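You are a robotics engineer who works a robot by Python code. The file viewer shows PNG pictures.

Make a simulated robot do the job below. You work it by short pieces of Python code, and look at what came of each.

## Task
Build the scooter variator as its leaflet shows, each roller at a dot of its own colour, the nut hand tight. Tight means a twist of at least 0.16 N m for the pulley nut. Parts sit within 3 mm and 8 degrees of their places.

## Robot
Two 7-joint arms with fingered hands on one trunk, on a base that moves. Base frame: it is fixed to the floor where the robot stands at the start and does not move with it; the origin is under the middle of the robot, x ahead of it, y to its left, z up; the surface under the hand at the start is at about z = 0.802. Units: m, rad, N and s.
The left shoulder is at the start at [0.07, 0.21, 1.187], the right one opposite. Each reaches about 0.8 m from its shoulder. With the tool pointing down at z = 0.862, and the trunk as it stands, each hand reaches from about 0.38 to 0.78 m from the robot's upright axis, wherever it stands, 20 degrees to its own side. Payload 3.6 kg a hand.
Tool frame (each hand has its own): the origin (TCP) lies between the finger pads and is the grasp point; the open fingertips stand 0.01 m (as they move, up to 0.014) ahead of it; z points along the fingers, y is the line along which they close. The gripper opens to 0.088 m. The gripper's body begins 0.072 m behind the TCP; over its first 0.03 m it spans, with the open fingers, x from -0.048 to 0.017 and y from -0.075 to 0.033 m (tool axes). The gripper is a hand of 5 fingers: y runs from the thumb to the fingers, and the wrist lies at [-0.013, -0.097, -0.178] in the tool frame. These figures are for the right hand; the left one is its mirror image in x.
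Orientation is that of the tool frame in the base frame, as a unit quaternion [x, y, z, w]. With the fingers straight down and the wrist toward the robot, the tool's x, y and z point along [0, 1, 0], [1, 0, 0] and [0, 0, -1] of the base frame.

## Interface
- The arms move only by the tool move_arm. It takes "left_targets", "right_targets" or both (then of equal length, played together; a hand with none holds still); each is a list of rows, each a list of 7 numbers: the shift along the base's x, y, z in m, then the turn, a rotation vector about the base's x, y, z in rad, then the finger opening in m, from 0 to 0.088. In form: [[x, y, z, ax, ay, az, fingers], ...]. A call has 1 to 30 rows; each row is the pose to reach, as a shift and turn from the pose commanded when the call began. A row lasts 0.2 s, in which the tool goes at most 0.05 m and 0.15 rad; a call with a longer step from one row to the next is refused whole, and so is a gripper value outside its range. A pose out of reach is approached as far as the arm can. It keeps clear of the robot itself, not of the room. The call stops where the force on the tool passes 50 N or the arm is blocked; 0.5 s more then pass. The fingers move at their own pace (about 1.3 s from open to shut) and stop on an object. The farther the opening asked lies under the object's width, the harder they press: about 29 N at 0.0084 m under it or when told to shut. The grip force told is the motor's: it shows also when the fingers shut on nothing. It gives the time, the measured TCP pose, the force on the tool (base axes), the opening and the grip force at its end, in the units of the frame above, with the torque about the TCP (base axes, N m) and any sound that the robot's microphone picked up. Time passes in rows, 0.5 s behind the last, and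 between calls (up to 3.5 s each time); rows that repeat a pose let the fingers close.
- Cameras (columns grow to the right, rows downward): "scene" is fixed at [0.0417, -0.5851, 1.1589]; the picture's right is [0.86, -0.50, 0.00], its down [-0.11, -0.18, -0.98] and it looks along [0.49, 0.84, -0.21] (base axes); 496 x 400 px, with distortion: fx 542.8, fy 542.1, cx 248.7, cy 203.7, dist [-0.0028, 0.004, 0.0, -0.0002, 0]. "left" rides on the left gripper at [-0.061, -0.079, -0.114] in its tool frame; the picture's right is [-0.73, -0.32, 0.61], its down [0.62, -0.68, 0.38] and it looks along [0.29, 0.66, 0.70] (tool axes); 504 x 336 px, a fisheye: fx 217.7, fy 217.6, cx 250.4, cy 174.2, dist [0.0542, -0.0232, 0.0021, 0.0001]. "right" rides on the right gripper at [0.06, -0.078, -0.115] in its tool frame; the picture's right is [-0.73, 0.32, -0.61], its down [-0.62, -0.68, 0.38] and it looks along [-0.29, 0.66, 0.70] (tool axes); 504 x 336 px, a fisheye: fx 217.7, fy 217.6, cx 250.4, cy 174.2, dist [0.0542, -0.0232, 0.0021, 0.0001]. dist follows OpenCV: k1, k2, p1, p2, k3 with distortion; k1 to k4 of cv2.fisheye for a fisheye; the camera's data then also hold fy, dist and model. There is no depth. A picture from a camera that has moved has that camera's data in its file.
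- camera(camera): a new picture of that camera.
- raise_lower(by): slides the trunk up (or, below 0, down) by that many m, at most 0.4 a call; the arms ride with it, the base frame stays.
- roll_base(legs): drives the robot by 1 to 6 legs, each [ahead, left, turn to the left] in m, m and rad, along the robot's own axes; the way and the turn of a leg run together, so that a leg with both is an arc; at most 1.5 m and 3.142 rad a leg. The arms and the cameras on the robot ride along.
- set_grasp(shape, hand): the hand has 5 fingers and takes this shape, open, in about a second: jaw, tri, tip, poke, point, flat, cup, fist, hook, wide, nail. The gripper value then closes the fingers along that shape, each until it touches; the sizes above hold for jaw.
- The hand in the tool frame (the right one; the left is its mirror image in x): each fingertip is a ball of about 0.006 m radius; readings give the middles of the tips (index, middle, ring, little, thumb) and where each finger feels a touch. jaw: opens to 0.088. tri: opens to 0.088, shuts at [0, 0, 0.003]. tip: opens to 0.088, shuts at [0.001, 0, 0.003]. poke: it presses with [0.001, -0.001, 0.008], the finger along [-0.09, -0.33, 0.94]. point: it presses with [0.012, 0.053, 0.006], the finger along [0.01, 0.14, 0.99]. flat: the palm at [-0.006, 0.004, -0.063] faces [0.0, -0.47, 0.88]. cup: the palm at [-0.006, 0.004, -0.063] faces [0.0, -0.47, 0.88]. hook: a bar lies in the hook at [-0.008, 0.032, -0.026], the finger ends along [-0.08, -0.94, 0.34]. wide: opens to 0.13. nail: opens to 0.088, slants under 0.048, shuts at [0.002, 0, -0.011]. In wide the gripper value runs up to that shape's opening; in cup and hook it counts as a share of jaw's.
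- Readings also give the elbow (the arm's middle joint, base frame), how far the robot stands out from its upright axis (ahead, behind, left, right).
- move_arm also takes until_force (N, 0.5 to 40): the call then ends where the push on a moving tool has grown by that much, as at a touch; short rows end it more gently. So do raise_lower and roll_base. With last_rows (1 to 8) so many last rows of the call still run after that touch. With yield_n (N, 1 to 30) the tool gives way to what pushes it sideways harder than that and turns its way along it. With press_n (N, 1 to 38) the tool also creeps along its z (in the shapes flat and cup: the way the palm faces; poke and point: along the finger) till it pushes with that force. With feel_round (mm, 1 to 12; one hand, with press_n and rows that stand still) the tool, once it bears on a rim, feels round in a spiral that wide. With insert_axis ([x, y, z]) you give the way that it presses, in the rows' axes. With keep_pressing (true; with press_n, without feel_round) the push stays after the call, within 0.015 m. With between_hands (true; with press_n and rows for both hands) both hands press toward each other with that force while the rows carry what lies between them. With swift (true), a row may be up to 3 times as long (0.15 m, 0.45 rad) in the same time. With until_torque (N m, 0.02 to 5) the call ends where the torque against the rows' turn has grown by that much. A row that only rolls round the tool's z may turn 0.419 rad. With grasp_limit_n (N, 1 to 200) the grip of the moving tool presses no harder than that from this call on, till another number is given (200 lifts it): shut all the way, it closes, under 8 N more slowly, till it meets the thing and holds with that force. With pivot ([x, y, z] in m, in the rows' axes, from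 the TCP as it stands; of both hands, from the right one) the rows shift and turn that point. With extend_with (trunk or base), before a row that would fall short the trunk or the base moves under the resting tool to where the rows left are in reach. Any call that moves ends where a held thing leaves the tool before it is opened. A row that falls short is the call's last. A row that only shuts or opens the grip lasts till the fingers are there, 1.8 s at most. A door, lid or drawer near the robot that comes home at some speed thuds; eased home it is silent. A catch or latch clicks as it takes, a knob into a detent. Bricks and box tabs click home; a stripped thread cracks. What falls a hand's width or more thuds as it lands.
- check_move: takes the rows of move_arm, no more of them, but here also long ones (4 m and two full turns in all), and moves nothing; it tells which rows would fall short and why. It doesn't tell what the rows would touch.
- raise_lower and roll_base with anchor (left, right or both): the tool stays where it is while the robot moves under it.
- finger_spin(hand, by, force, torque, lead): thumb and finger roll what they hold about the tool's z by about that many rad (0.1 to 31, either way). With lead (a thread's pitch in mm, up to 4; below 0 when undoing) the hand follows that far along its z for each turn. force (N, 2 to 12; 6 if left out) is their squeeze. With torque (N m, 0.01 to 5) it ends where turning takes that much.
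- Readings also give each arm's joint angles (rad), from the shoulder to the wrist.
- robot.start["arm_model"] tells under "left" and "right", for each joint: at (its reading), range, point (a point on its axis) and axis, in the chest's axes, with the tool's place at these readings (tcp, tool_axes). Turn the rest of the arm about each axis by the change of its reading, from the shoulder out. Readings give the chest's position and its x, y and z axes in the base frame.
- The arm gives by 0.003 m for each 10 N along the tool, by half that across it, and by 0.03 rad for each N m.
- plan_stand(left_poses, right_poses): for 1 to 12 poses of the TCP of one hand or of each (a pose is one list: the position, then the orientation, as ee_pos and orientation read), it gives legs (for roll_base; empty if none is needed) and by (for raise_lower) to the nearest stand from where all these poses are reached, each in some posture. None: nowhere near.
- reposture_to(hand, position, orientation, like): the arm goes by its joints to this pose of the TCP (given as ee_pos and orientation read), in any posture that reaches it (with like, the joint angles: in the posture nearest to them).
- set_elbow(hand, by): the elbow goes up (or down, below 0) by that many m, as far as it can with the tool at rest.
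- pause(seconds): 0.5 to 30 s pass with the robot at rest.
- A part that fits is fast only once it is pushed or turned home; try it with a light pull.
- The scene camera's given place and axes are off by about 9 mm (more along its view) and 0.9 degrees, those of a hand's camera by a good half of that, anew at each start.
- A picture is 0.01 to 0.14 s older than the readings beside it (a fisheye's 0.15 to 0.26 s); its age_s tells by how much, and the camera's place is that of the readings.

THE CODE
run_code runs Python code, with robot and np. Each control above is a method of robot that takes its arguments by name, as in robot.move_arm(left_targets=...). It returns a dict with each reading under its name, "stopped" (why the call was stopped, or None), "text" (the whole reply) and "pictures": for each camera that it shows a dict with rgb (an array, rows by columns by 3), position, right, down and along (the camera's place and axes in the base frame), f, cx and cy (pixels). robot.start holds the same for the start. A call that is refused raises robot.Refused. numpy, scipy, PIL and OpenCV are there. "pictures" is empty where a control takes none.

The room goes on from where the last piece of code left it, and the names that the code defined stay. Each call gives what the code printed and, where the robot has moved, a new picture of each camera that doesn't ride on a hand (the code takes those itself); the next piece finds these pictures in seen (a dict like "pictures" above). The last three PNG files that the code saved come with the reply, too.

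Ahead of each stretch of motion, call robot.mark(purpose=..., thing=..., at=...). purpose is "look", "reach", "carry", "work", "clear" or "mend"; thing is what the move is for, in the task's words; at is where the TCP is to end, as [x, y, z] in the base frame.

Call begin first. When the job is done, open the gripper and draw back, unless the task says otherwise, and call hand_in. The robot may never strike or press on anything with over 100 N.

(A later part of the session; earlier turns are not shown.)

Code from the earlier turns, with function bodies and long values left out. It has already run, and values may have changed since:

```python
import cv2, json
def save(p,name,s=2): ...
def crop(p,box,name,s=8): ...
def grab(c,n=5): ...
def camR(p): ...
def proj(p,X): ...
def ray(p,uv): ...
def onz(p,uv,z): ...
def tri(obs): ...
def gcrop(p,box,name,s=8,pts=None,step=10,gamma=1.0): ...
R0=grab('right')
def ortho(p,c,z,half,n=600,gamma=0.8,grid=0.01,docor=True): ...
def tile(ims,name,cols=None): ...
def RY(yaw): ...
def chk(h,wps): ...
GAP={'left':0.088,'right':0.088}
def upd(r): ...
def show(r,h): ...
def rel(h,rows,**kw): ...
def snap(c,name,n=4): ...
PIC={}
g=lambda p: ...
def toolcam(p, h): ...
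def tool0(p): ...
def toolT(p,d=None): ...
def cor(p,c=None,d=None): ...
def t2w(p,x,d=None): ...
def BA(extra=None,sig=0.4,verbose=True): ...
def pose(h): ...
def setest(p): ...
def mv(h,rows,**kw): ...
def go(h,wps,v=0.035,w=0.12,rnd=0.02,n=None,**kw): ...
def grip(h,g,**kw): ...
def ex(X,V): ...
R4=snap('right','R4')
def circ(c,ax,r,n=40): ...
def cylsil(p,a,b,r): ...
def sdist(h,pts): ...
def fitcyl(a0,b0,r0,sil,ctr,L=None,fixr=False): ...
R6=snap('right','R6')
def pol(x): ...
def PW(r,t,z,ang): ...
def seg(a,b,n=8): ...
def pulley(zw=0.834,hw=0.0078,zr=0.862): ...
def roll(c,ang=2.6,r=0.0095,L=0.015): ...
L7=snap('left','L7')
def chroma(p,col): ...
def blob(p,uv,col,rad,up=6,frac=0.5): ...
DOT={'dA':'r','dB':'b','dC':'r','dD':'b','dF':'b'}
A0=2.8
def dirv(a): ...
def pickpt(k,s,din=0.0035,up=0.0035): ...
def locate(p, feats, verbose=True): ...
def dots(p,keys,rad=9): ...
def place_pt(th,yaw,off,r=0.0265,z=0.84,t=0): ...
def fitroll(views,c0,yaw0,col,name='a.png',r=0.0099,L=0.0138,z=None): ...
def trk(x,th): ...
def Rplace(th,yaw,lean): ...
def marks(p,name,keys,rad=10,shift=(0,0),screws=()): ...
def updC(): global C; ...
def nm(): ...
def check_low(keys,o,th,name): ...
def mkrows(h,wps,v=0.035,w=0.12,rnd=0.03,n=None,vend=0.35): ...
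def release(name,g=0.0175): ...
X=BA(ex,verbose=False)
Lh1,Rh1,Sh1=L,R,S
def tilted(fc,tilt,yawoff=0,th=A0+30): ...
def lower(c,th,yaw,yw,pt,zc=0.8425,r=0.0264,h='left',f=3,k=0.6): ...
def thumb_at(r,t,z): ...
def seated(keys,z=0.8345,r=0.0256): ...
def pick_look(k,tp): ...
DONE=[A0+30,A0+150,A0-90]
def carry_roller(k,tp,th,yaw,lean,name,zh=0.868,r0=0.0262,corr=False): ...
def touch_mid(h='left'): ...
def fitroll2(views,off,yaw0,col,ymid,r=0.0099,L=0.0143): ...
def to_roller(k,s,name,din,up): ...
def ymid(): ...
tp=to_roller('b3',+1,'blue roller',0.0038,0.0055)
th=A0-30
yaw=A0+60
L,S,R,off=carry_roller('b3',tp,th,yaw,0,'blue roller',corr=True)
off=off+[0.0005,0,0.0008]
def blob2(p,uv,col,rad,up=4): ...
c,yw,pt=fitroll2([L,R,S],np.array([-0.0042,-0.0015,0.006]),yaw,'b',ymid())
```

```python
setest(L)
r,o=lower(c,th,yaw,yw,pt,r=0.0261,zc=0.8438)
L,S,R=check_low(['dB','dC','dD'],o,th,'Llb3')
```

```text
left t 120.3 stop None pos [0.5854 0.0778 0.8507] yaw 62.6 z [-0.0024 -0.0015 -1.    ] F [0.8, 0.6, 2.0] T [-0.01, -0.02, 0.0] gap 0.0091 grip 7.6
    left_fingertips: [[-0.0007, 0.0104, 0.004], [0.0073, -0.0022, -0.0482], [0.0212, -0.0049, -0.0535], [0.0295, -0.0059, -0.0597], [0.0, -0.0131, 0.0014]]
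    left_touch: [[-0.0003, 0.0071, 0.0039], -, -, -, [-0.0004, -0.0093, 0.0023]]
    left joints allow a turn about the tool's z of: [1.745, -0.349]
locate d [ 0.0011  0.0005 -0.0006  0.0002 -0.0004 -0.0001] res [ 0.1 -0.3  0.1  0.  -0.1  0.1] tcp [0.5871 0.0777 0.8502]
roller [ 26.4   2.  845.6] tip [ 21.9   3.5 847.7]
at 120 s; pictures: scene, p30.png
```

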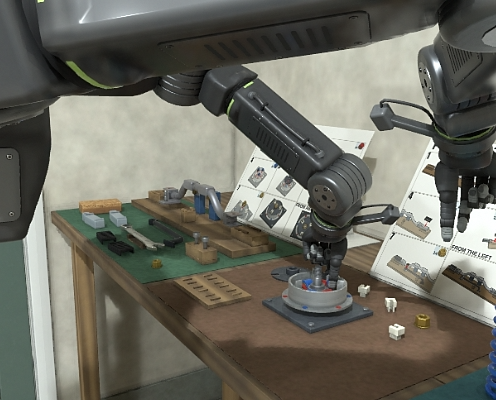

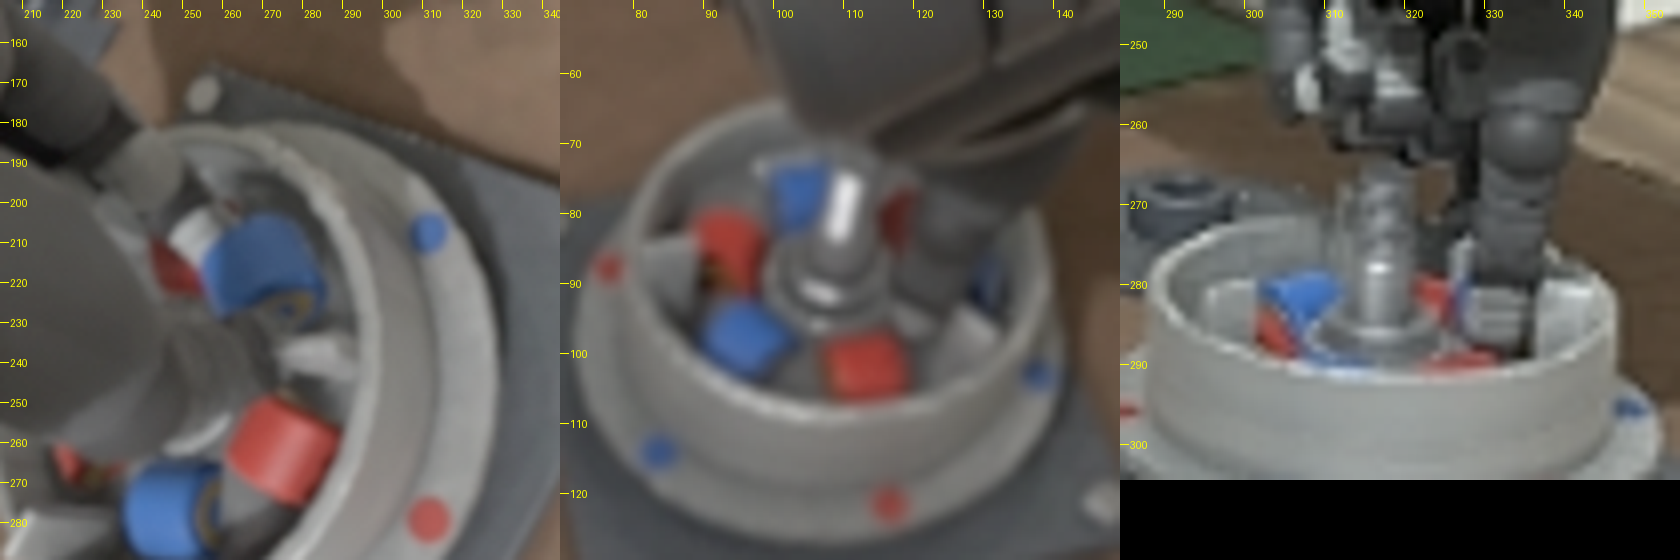

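```python
d=-0.0018*dirv(th+90)
r=mv('left',[list(d*0.7+[0,0,0.0002])+[0,0,0,0],list(d+[0,0,-0.0003])+[0,0,0,0],list(d+[0,0,-0.0006])+[0,0,0,0]],until_force=3)
L,S,R=check_low(['dB','dC','dD'],o,th,'Llb3')
```

```text
left t 121.1 stop None pos [0.5847 0.0758 0.8498] yaw 62.6 z [-0.0024 -0.0015 -1.    ] F [0.8, 1.1, 0.9] T [0.0, 0.01, 0.02] gap 0.0091 grip 7.9
    left_fingertips: [[-0.0007, 0.0104, 0.004], [0.0073, -0.0022, -0.0482], [0.0212, -0.0049, -0.0535], [0.0295, -0.0059, -0.0597], [0.0, -0.0131, 0.0014]]
    left_touch: [[-0.0017, 0.0063, 0.0043], -, -, -, [-0.0015, -0.0092, 0.0024]]
    left joints allow a turn about the tool's z of: [1.745, -0.349]
locate d [ 0.0006  0.0003 -0.0011  0.0001 -0.0002 -0.0005] res [ 0.1 -0.3 -0.1  0.   0.1  0.2] tcp [0.5862 0.0759 0.8488]
roller [ 26.4   0.  844.2] tip [ 21.9   1.6 846.3]
at 121 s; pictures: scene, p31.png
```

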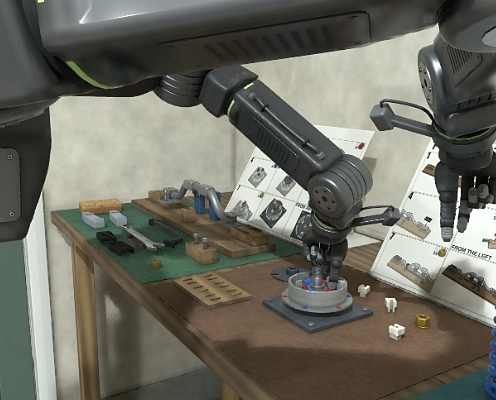

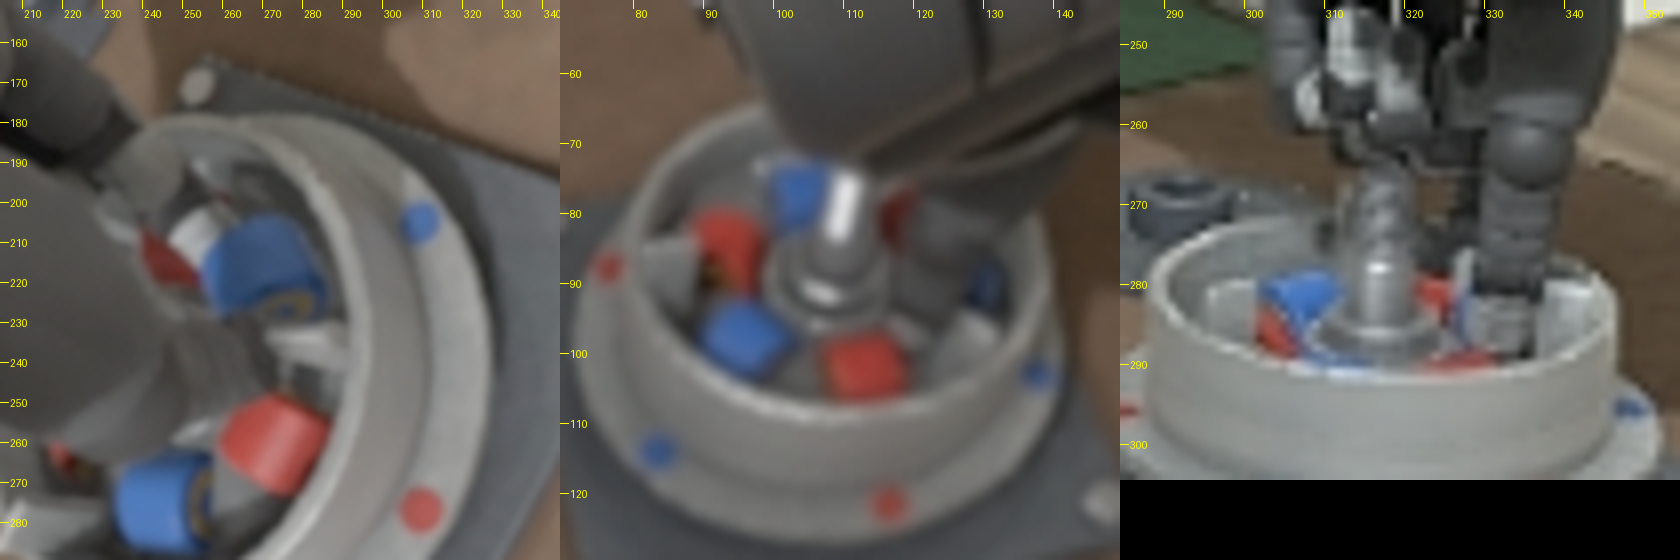

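```python
r=release('blue roller',0.0205)
L,S,R=check_low(['dB','dC','dD'],o,th,'Llb3')
hb=X['hub']; print(hb)
tile([ortho(p,hb,0.8045,0.05,600,gamma=0.6) for p in [Lh1,L7,R6,R4,PIC['Lh_b3'],R0]],nm(),3)
```

```text
meas-cmd mm [-0.5  0.7  3.2] rot [0.0001 0.0001 0.0016]
left t 122.9 stop None pos [0.586  0.0761 0.8497] yaw 62.5 z [-0.0024 -0.0015 -1.    ] F [1.9, -0.4, 3.3] T [0.02, -0.02, -0.01] gap 0.0229 grip 0.2
    left_mean force: [0.85, 0.69, 1.2]
    left_fingertips: [[0.0002, 0.0142, 0.0033], [0.0073, -0.0022, -0.0482], [0.0215, -0.0063, -0.0538], [0.0315, -0.0069, -0.0594], [0.0001, -0.0165, 0.0003]]
    left_touch: [[0.0047, 0.0178, 0.0051], -, -, -, [0.0013, -0.0193, 0.0034]]
    right_mean force: [-0.05, -0.06, 0.3]
    left joints allow a turn about the tool's z of: [1.745, -0.349]
locate d [ 0.0005 -0.0003 -0.0021  0.0001 -0.0003 -0.0004] res [ 0.1 -0.3 -0.   0.   0.1  0.2] tcp [0.5867 0.0762 0.8499]
roller [ 26.8   0.5 845.3] tip [ 22.3   2.1 847.4]
[0.6267 0.2438 0.8143]
at 125 s; pictures: scene, p32.png, p33.png
```

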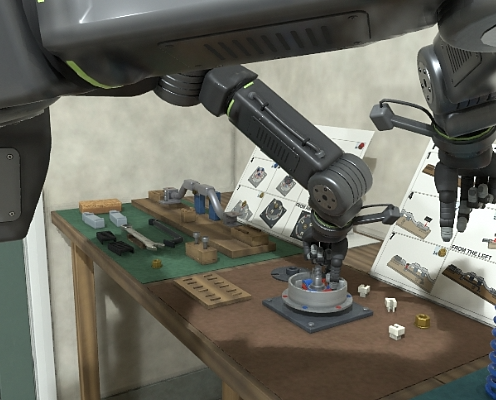

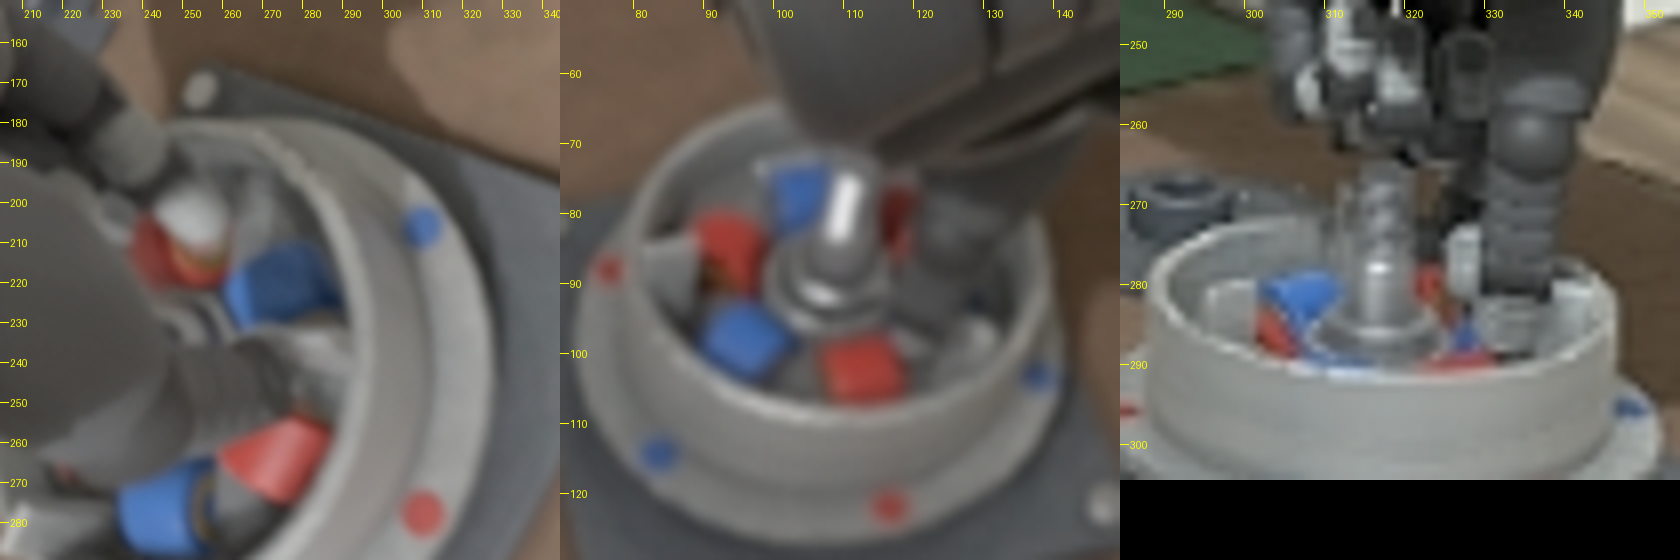

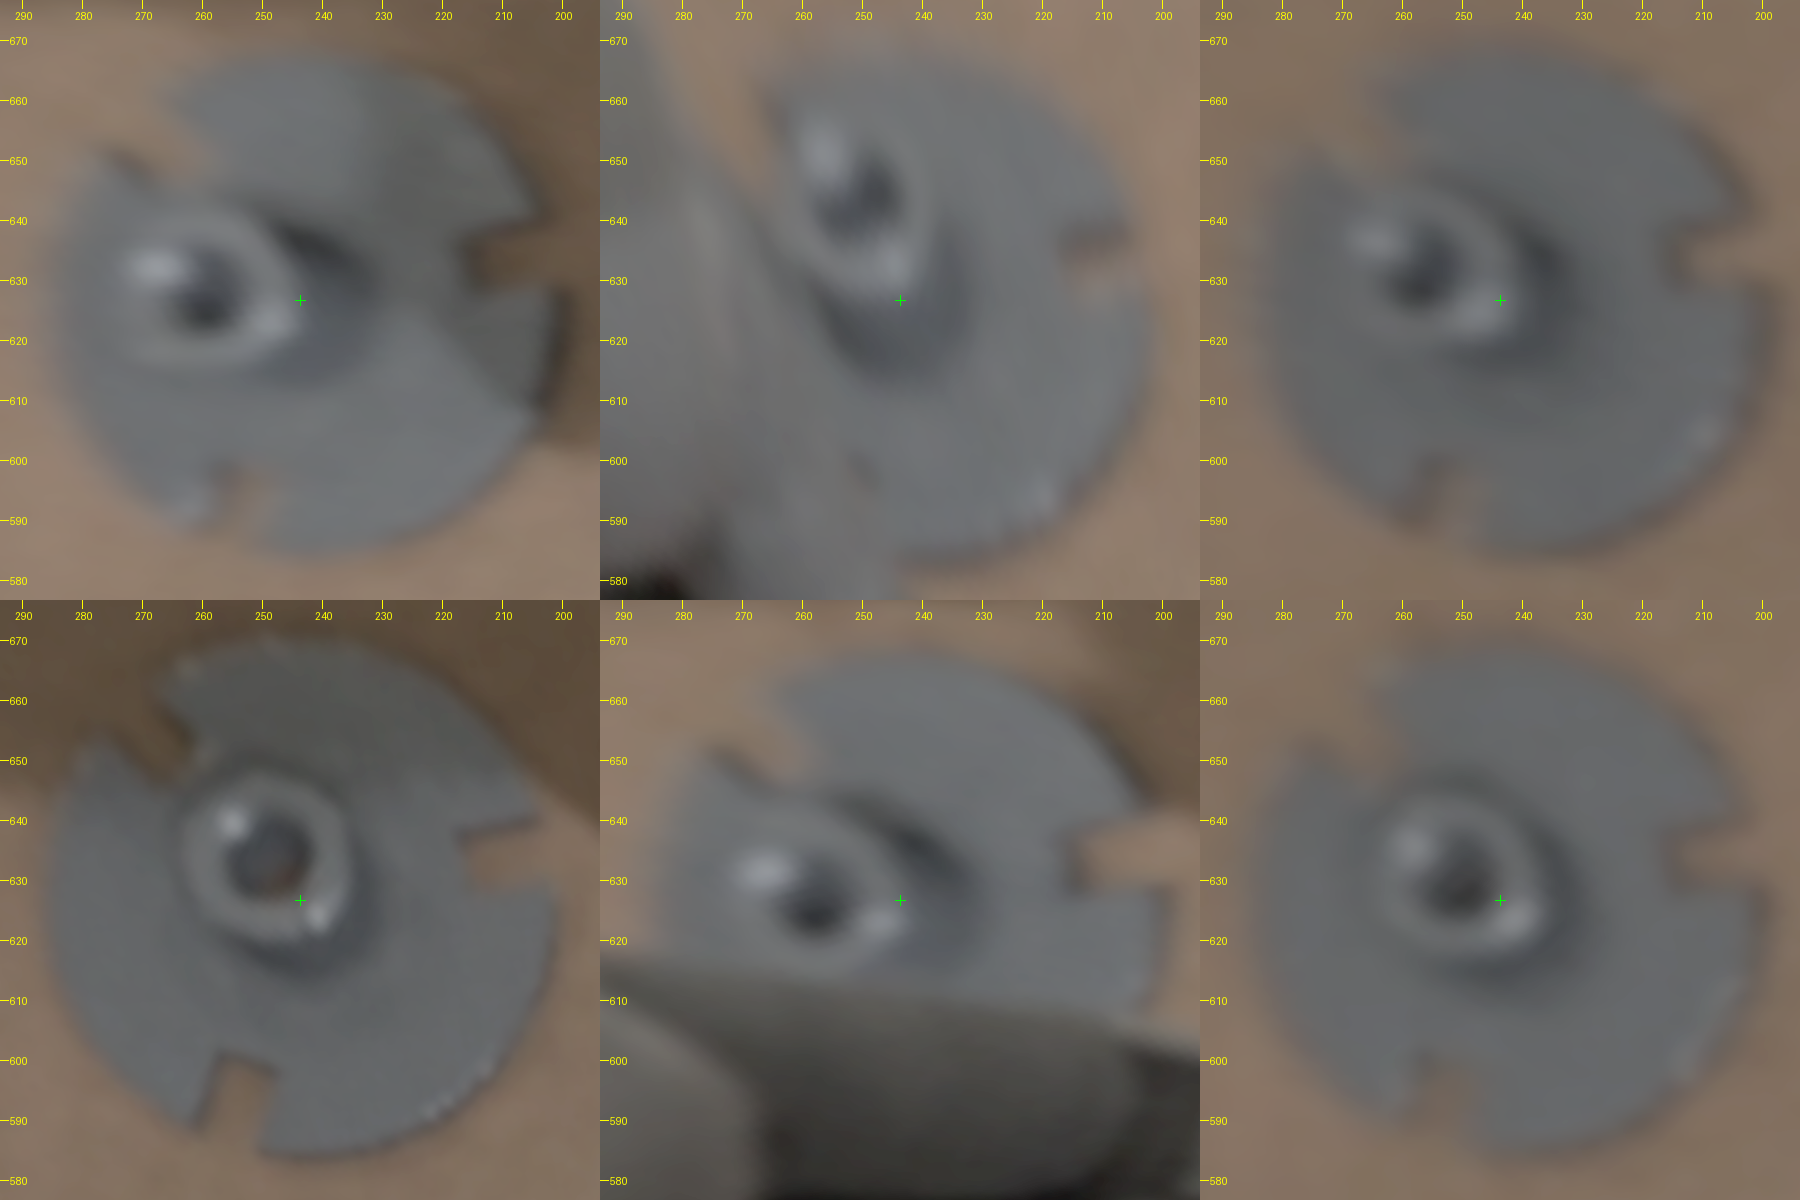

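```python
DONE.append(A0-30)
hb=np.array([0.6268,0.2437,0.8143]); yp=A0-20.5
print(chk('left',[(hb+[0,0,0.05],yp),(hb,yp)]).split('\n')[0])
P_,R_=pose('left')
robot.mark(purpose='reach',thing='ramp plate',at=[hb[0],hb[1],0.8148])
r=go('left',[(P_+[0,0,0.035],None,GAP['left']),([P_[0],P_[1]+0.005,0.912],None,0.03),([0.615,0.2,0.90],0,0.07),([hb[0],hb[1],0.865],yp,0.088)],v=0.03,w=0.125,rnd=0.016)
r=upd(robot.set_grasp(shape='tri',hand='left')); show(r,'left'); GAP['left']=0.088
L=snap('left','Lq');S=snap('scene','Sq');R=snap('right','Rq')
locate(R,dots(R,['dA','dB','dC','dD'],6))
save(L,nm(),2)
tile([gcrop(R,(70,55,145,130),None,9,gamma=0.7,pts=proj(cor(R),seated(DONE))),gcrop(R,(70,55,145,130),None,9,gamma=0.7),gcrop(S,(285,260,350,310),None,9,gamma=0.8)],nm())
```

```text
every row is in reach
   meas-cmd mm [-3.4 -0.  -0.6] rot [-0.0044 -0.0007  0.0035]
left t 133.1 stop None pos [0.6258 0.2437 0.8648] yaw -17.6 z [ 0.0002 -0.0013 -1.    ] F [0.9, 0.1, 0.5] T [0.02, 0.0, -0.02] gap 0.0878 grip 0.1
    left_fingertips: [[-0.0001, 0.0489, 0.0016], [0.0064, -0.0031, -0.0405], [0.0208, -0.0059, -0.0461], [0.031, -0.0069, -0.0516], [0.0002, -0.0505, 0.0013]]
    left joints allow a turn about the tool's z of: [0.0, -1.92]
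left t 134.0 stop None pos [0.6258 0.2437 0.8648] yaw -17.6 z [ 0.0002 -0.0013 -1.    ] F [-0.6, -0.2, 0.5] T [-0.01, -0.01, 0.0] gap 0.0852 grip 0.1
    left_fingertips: [[-0.0075, 0.0457, 0.0035], [0.008, 0.0464, 0.0031], [0.0208, -0.0059, -0.0461], [0.031, -0.0069, -0.0516], [0.0002, -0.0505, 0.0013]]
locate d [-0.0004 -0.0003 -0.0004 -0.0009  0.0004  0.0006] res [ 0.1  0.  -0.   0.1  0.   0.1 -0.2 -0. ] tcp [ 0.5708 -0.1625  1.0008]
at 134 s; pictures: scene, p34.png
```

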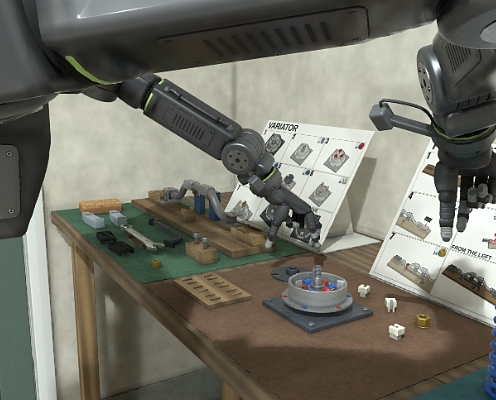

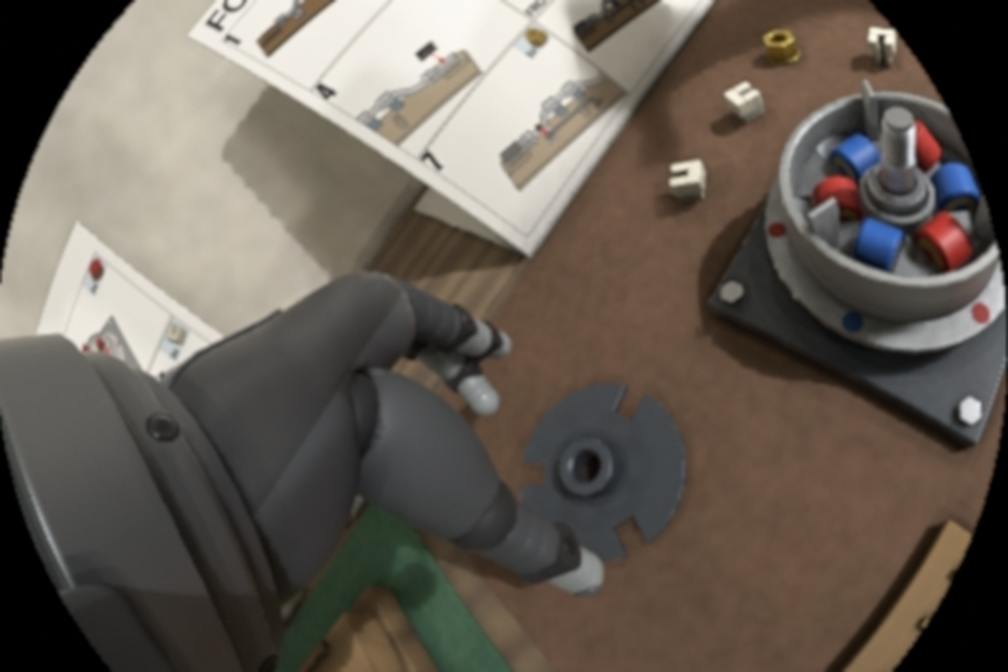

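```python
locate(L,dots(L,['dA','dF'],8)+[(X['s3'],(484.4,205.2)),(X['s4'],(365.6,145.6))])
tile([gcrop(R,(70,55,145,130),None,8,gamma=0.7,pts=proj(cor(R),seated(DONE))),gcrop(L,(390,45,500,150),None,6,gamma=0.7,pts=proj(cor(L),seated(DONE))),gcrop(S,(285,260,350,310),None,9,gamma=0.8,pts=proj(cor(S),seated(DONE)))],nm())
tile([ortho(L,hb,0.8045,0.05,800,gamma=0.6),ortho(L,hb,0.8143,0.05,800,gamma=0.6)],nm())
gcrop(S,(265,255,315,290),nm(),20,gamma=0.7,step=5)
```

```text
locate d [ 0.0004  0.0001 -0.0003  0.0002 -0.0005  0.0011] res [-0.2  0.1  0.4  0.2  0.  -0.4 -0.3  0. ] tcp [0.6252 0.2434 0.8647]
at 134 s; pictures: p36.png, p37.png, p38.png
```

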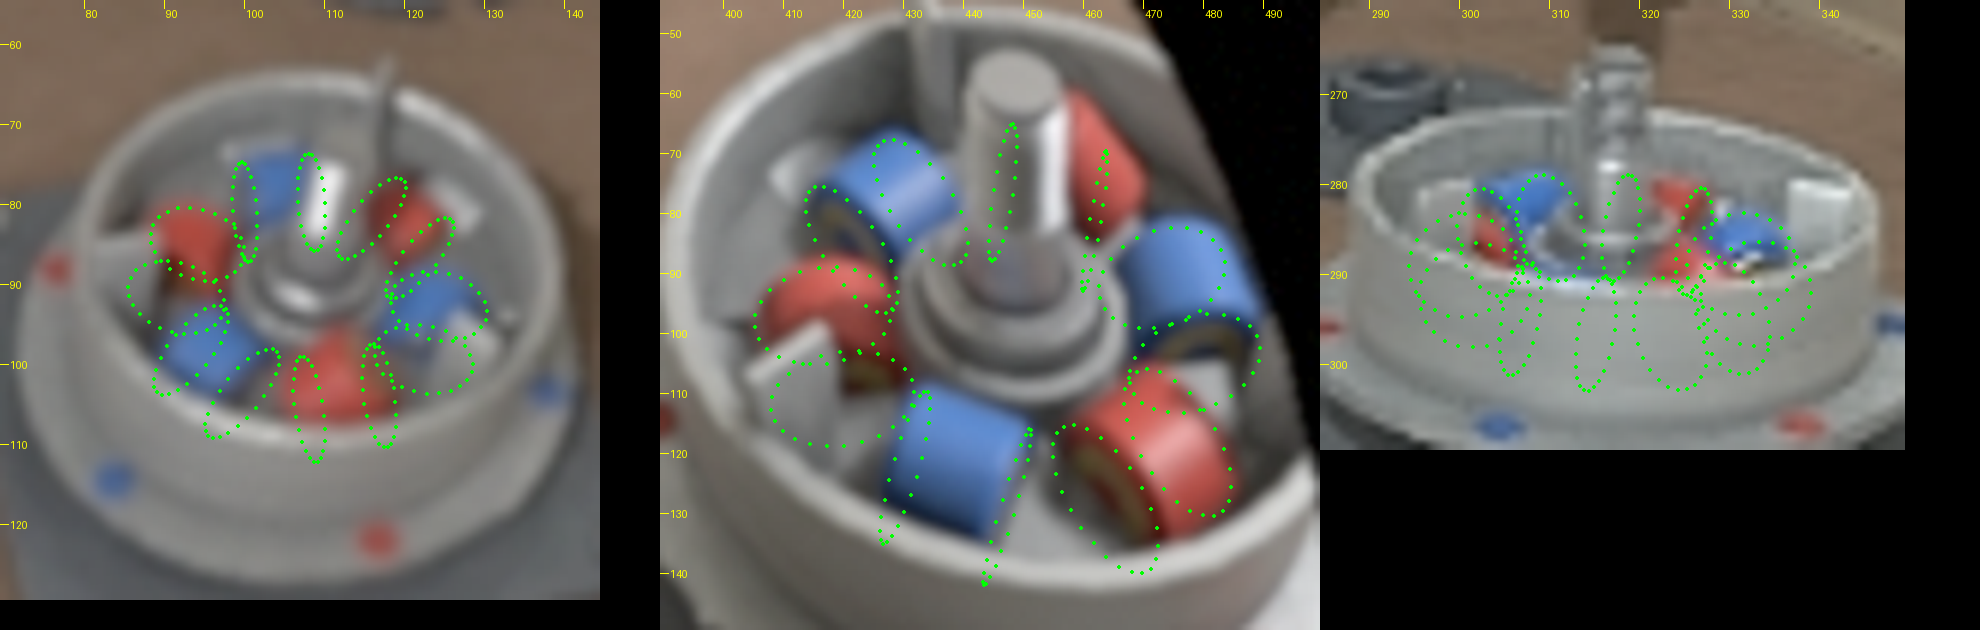

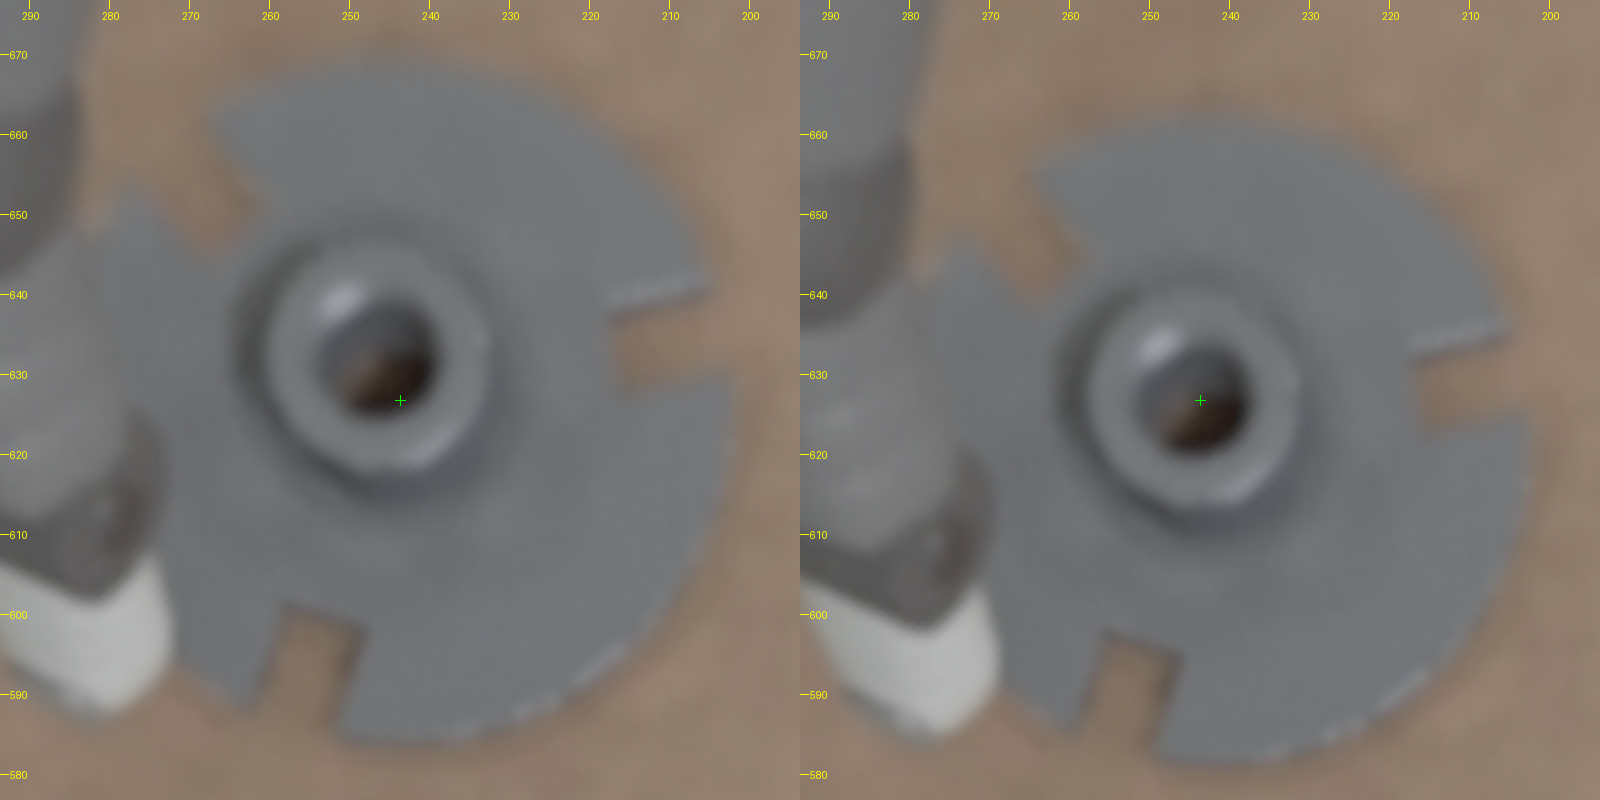

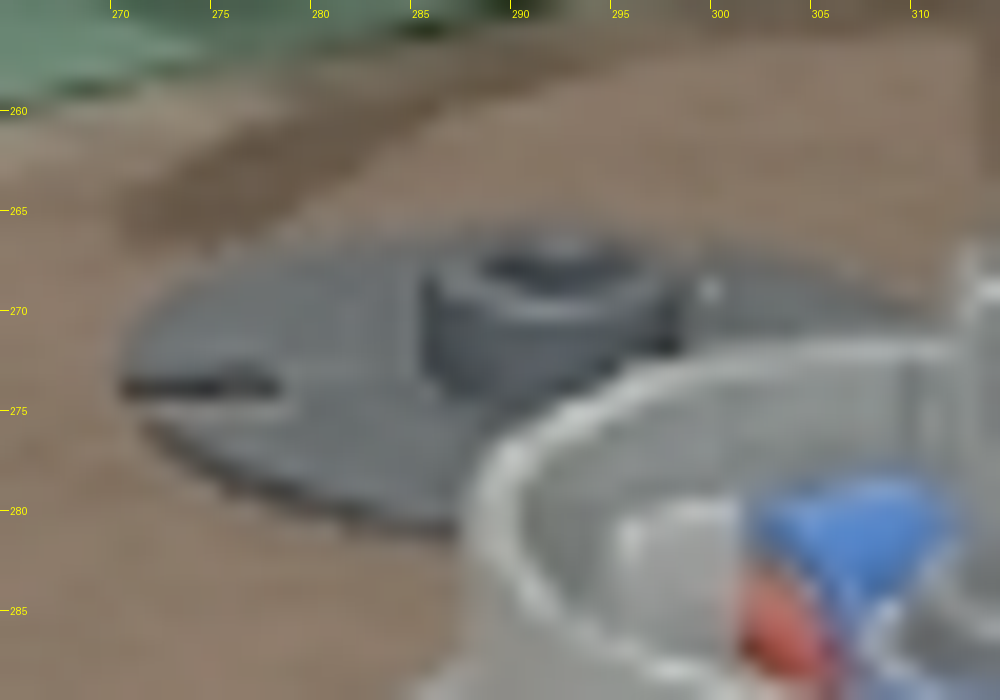

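```python
thm=A0-90
def tiltm(c,tilt,th,yawoff=0,L_=0.0143):
    # tilt>0: the face toward +t looks upward
    n=dirv(th+90+yawoff)*np.cos(np.radians(tilt))+np.array([0,0,np.sin(np.radians(tilt))]); return np.r_[circ(c+n*L_/2,n,0.01,30),circ(c-n*L_/2,n,0.01,30)]
ims=[]
for tl,t0 in [(45,-0.0017),(-45,0.0017)]:
    m=tiltm(PW(0.0256,t0,0.8387,thm),tl,thm)
    ims+=[gcrop(R,(95,85,130,115),None,16,gamma=0.7,pts=proj(cor(R),m),step=5),gcrop(L,(435,50,480,95),None,11,gamma=0.7,pts=proj(cor(L),m),step=5),gcrop(S,(310,275,345,300),None,16,gamma=0.8,pts=proj(cor(S),m),step=5)]
ims+=[gcrop(R,(95,85,130,115),None,16,gamma=0.9,step=5),gcrop(L,(435,50,480,95),None,11,gamma=0.9,step=5),gcrop(S,(310,275,345,300),None,16,gamma=0.9,step=5)]
tile(ims,nm(),3)
```

```text
at 134 s; pictures: p39.png
```

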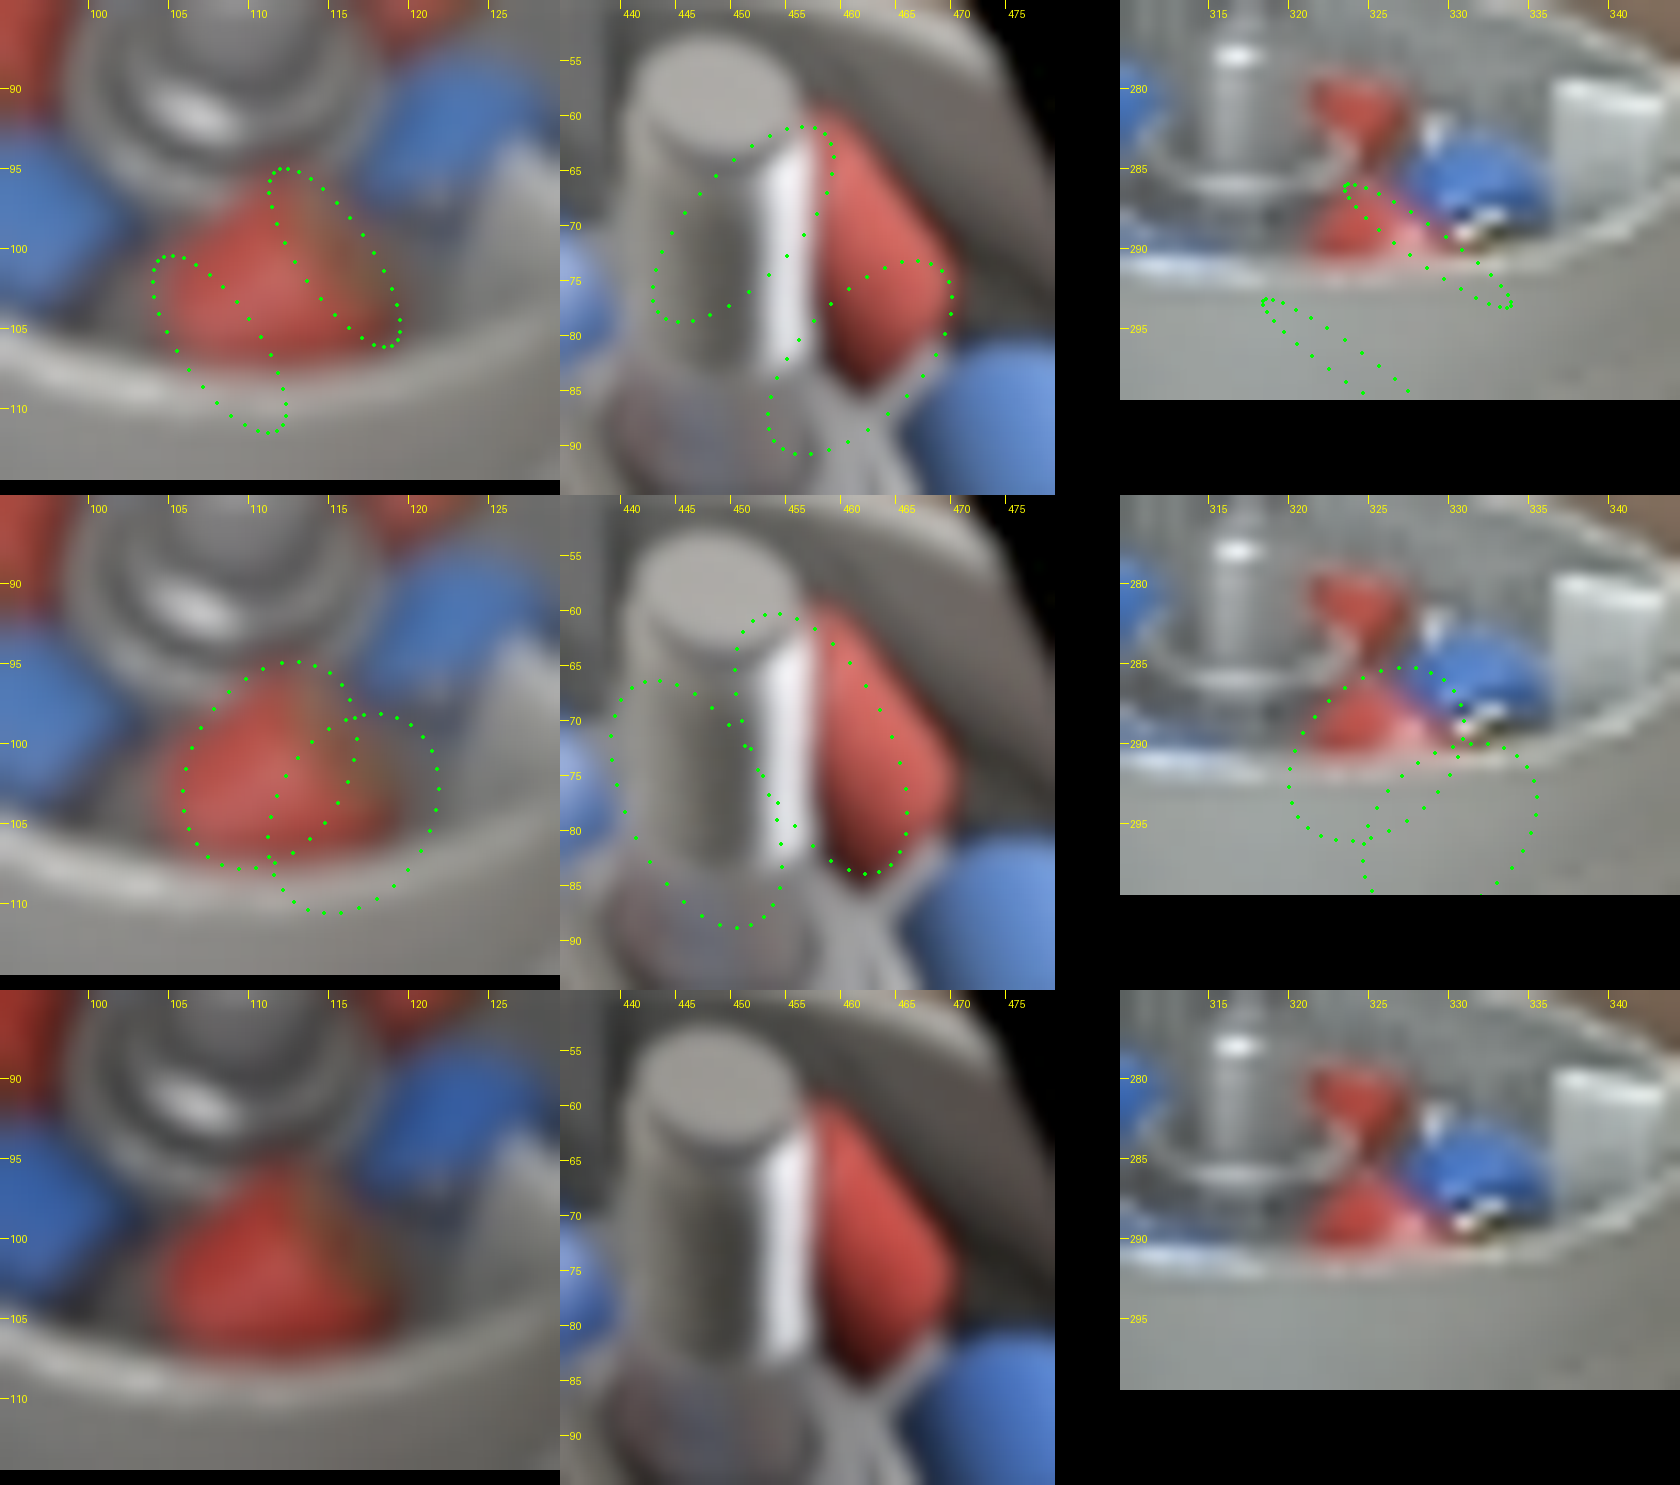

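```python
setest(R)
robot.mark(purpose='mend',thing='red roller',at=[0.527,0.047,0.845])
r=upd(robot.set_grasp(shape='point',hand='right')); show(r,'right'); GAP['right']=0.088
IT=np.array(r['right_fingertips'][0]); print(IT)
def tip_at(r_,t,z,R_): return PW(r_,t,z,thm)-R_.apply(IT)
Rm=RY(A0); tp=tip_at(0.0233,0.012,0.870,Rm); print(tp,chk('right',[(tp+[0,0,0.05],Rm),(tp,Rm),(tip_at(0.0235,0.008,0.843,Rm),Rm)]).split('\n')[0])
S=snap('scene','Sx'); gcrop(S,(400,150,496,260),nm(),8,gamma=0.6)
```

```text
right t 135.6 stop None pos [ 0.5708 -0.1625  1.0008] yaw 29.9 z [ 0.0054  0.0005 -1.    ] F [-0.8, -0.2, -0.3] T [0.01, -0.01, 0.02] gap 0.0 grip 0.0
    right_fingertips: [[0.0125, 0.0554, -0.0014], [-0.0081, -0.0071, -0.0433], [-0.0211, -0.0093, -0.0493], [-0.0317, -0.0094, -0.0513], [0.015, 0.0283, -0.0227]]
[ 0.0125  0.0554 -0.0014]
[0.5244 0.0466 0.8686] every row is in reach
at 136 s; pictures: scene, p40.png
```

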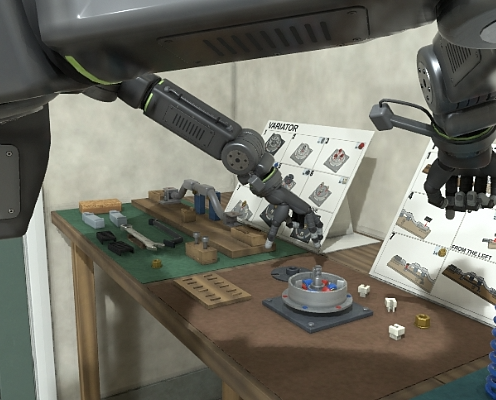

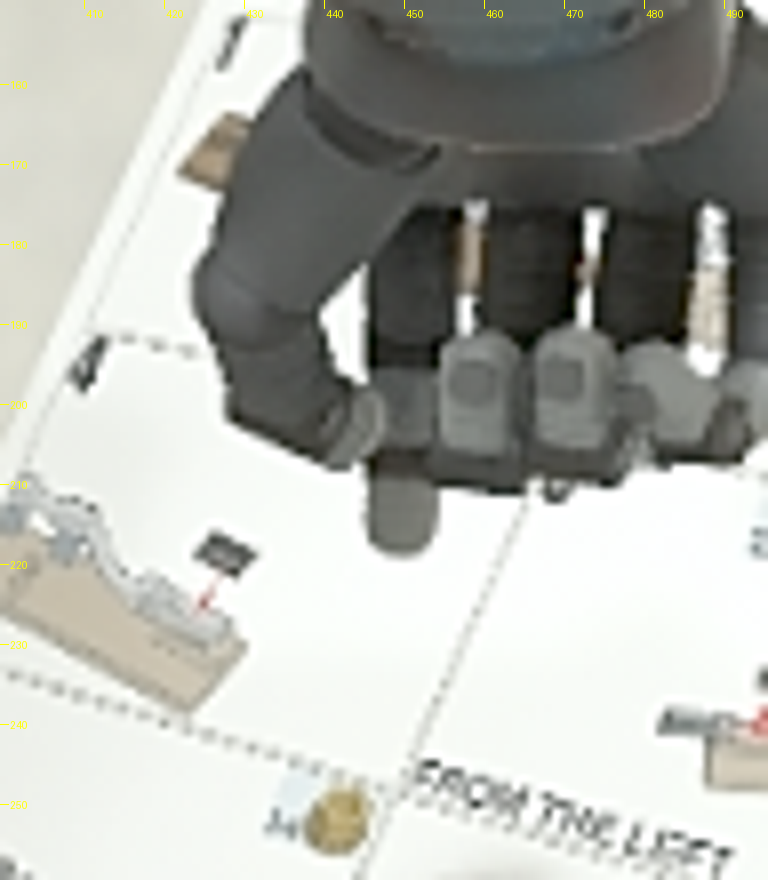

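```python
tp=tip_at(0.0233,0.012,0.868,Rm)
r=go('right',[(np.r_[0.535,-0.02,0.94],10,0.0),(tp+[0,0,0.035],Rm,0.0),(tp,Rm,0.0)],v=0.03,rnd=0.018)
R=snap('right','Rm2');S=snap('scene','Sm2');L=snap('left','Lm2')
IT=np.array(r['right_fingertips'][0])
m=np.r_[pulley(zw=0.8355,hw=0.0083,zr=0.86),[X[j] for j in DOT],[t2w(R,IT)]]
tile([gcrop(R,(140,80,330,260),None,5,gamma=0.6,pts=proj(cor(R),m)),gcrop(S,(285,235,365,315),None,10,gamma=0.8,pts=proj(cor(S),t2w(R,IT)))],nm())
gcrop(L,(390,10,500,150),nm(),6,gamma=0.7)
```

```text
meas-cmd mm [ 0.6  2.8 -0.9] rot [-0.0043  0.0041 -0.0008]
right t 138.3 stop None pos [0.5246 0.0475 0.8663] yaw 2.8 z [-0.0012 -0.0013 -1.    ] F [-0.8, 0.6, -0.4] T [0.0, -0.01, 0.0] gap 0.0805 grip 0.1
    right_fingertips: [[0.0119, 0.0519, 0.0001], [-0.0088, -0.0063, -0.048], [-0.0213, -0.0072, -0.0528], [-0.0319, -0.0084, -0.0561], [0.0148, 0.0264, -0.0236]]
    right joints allow a turn about the tool's z of: [1.222, -0.873]
at 138 s; pictures: scene, p41.png, p42.png
```

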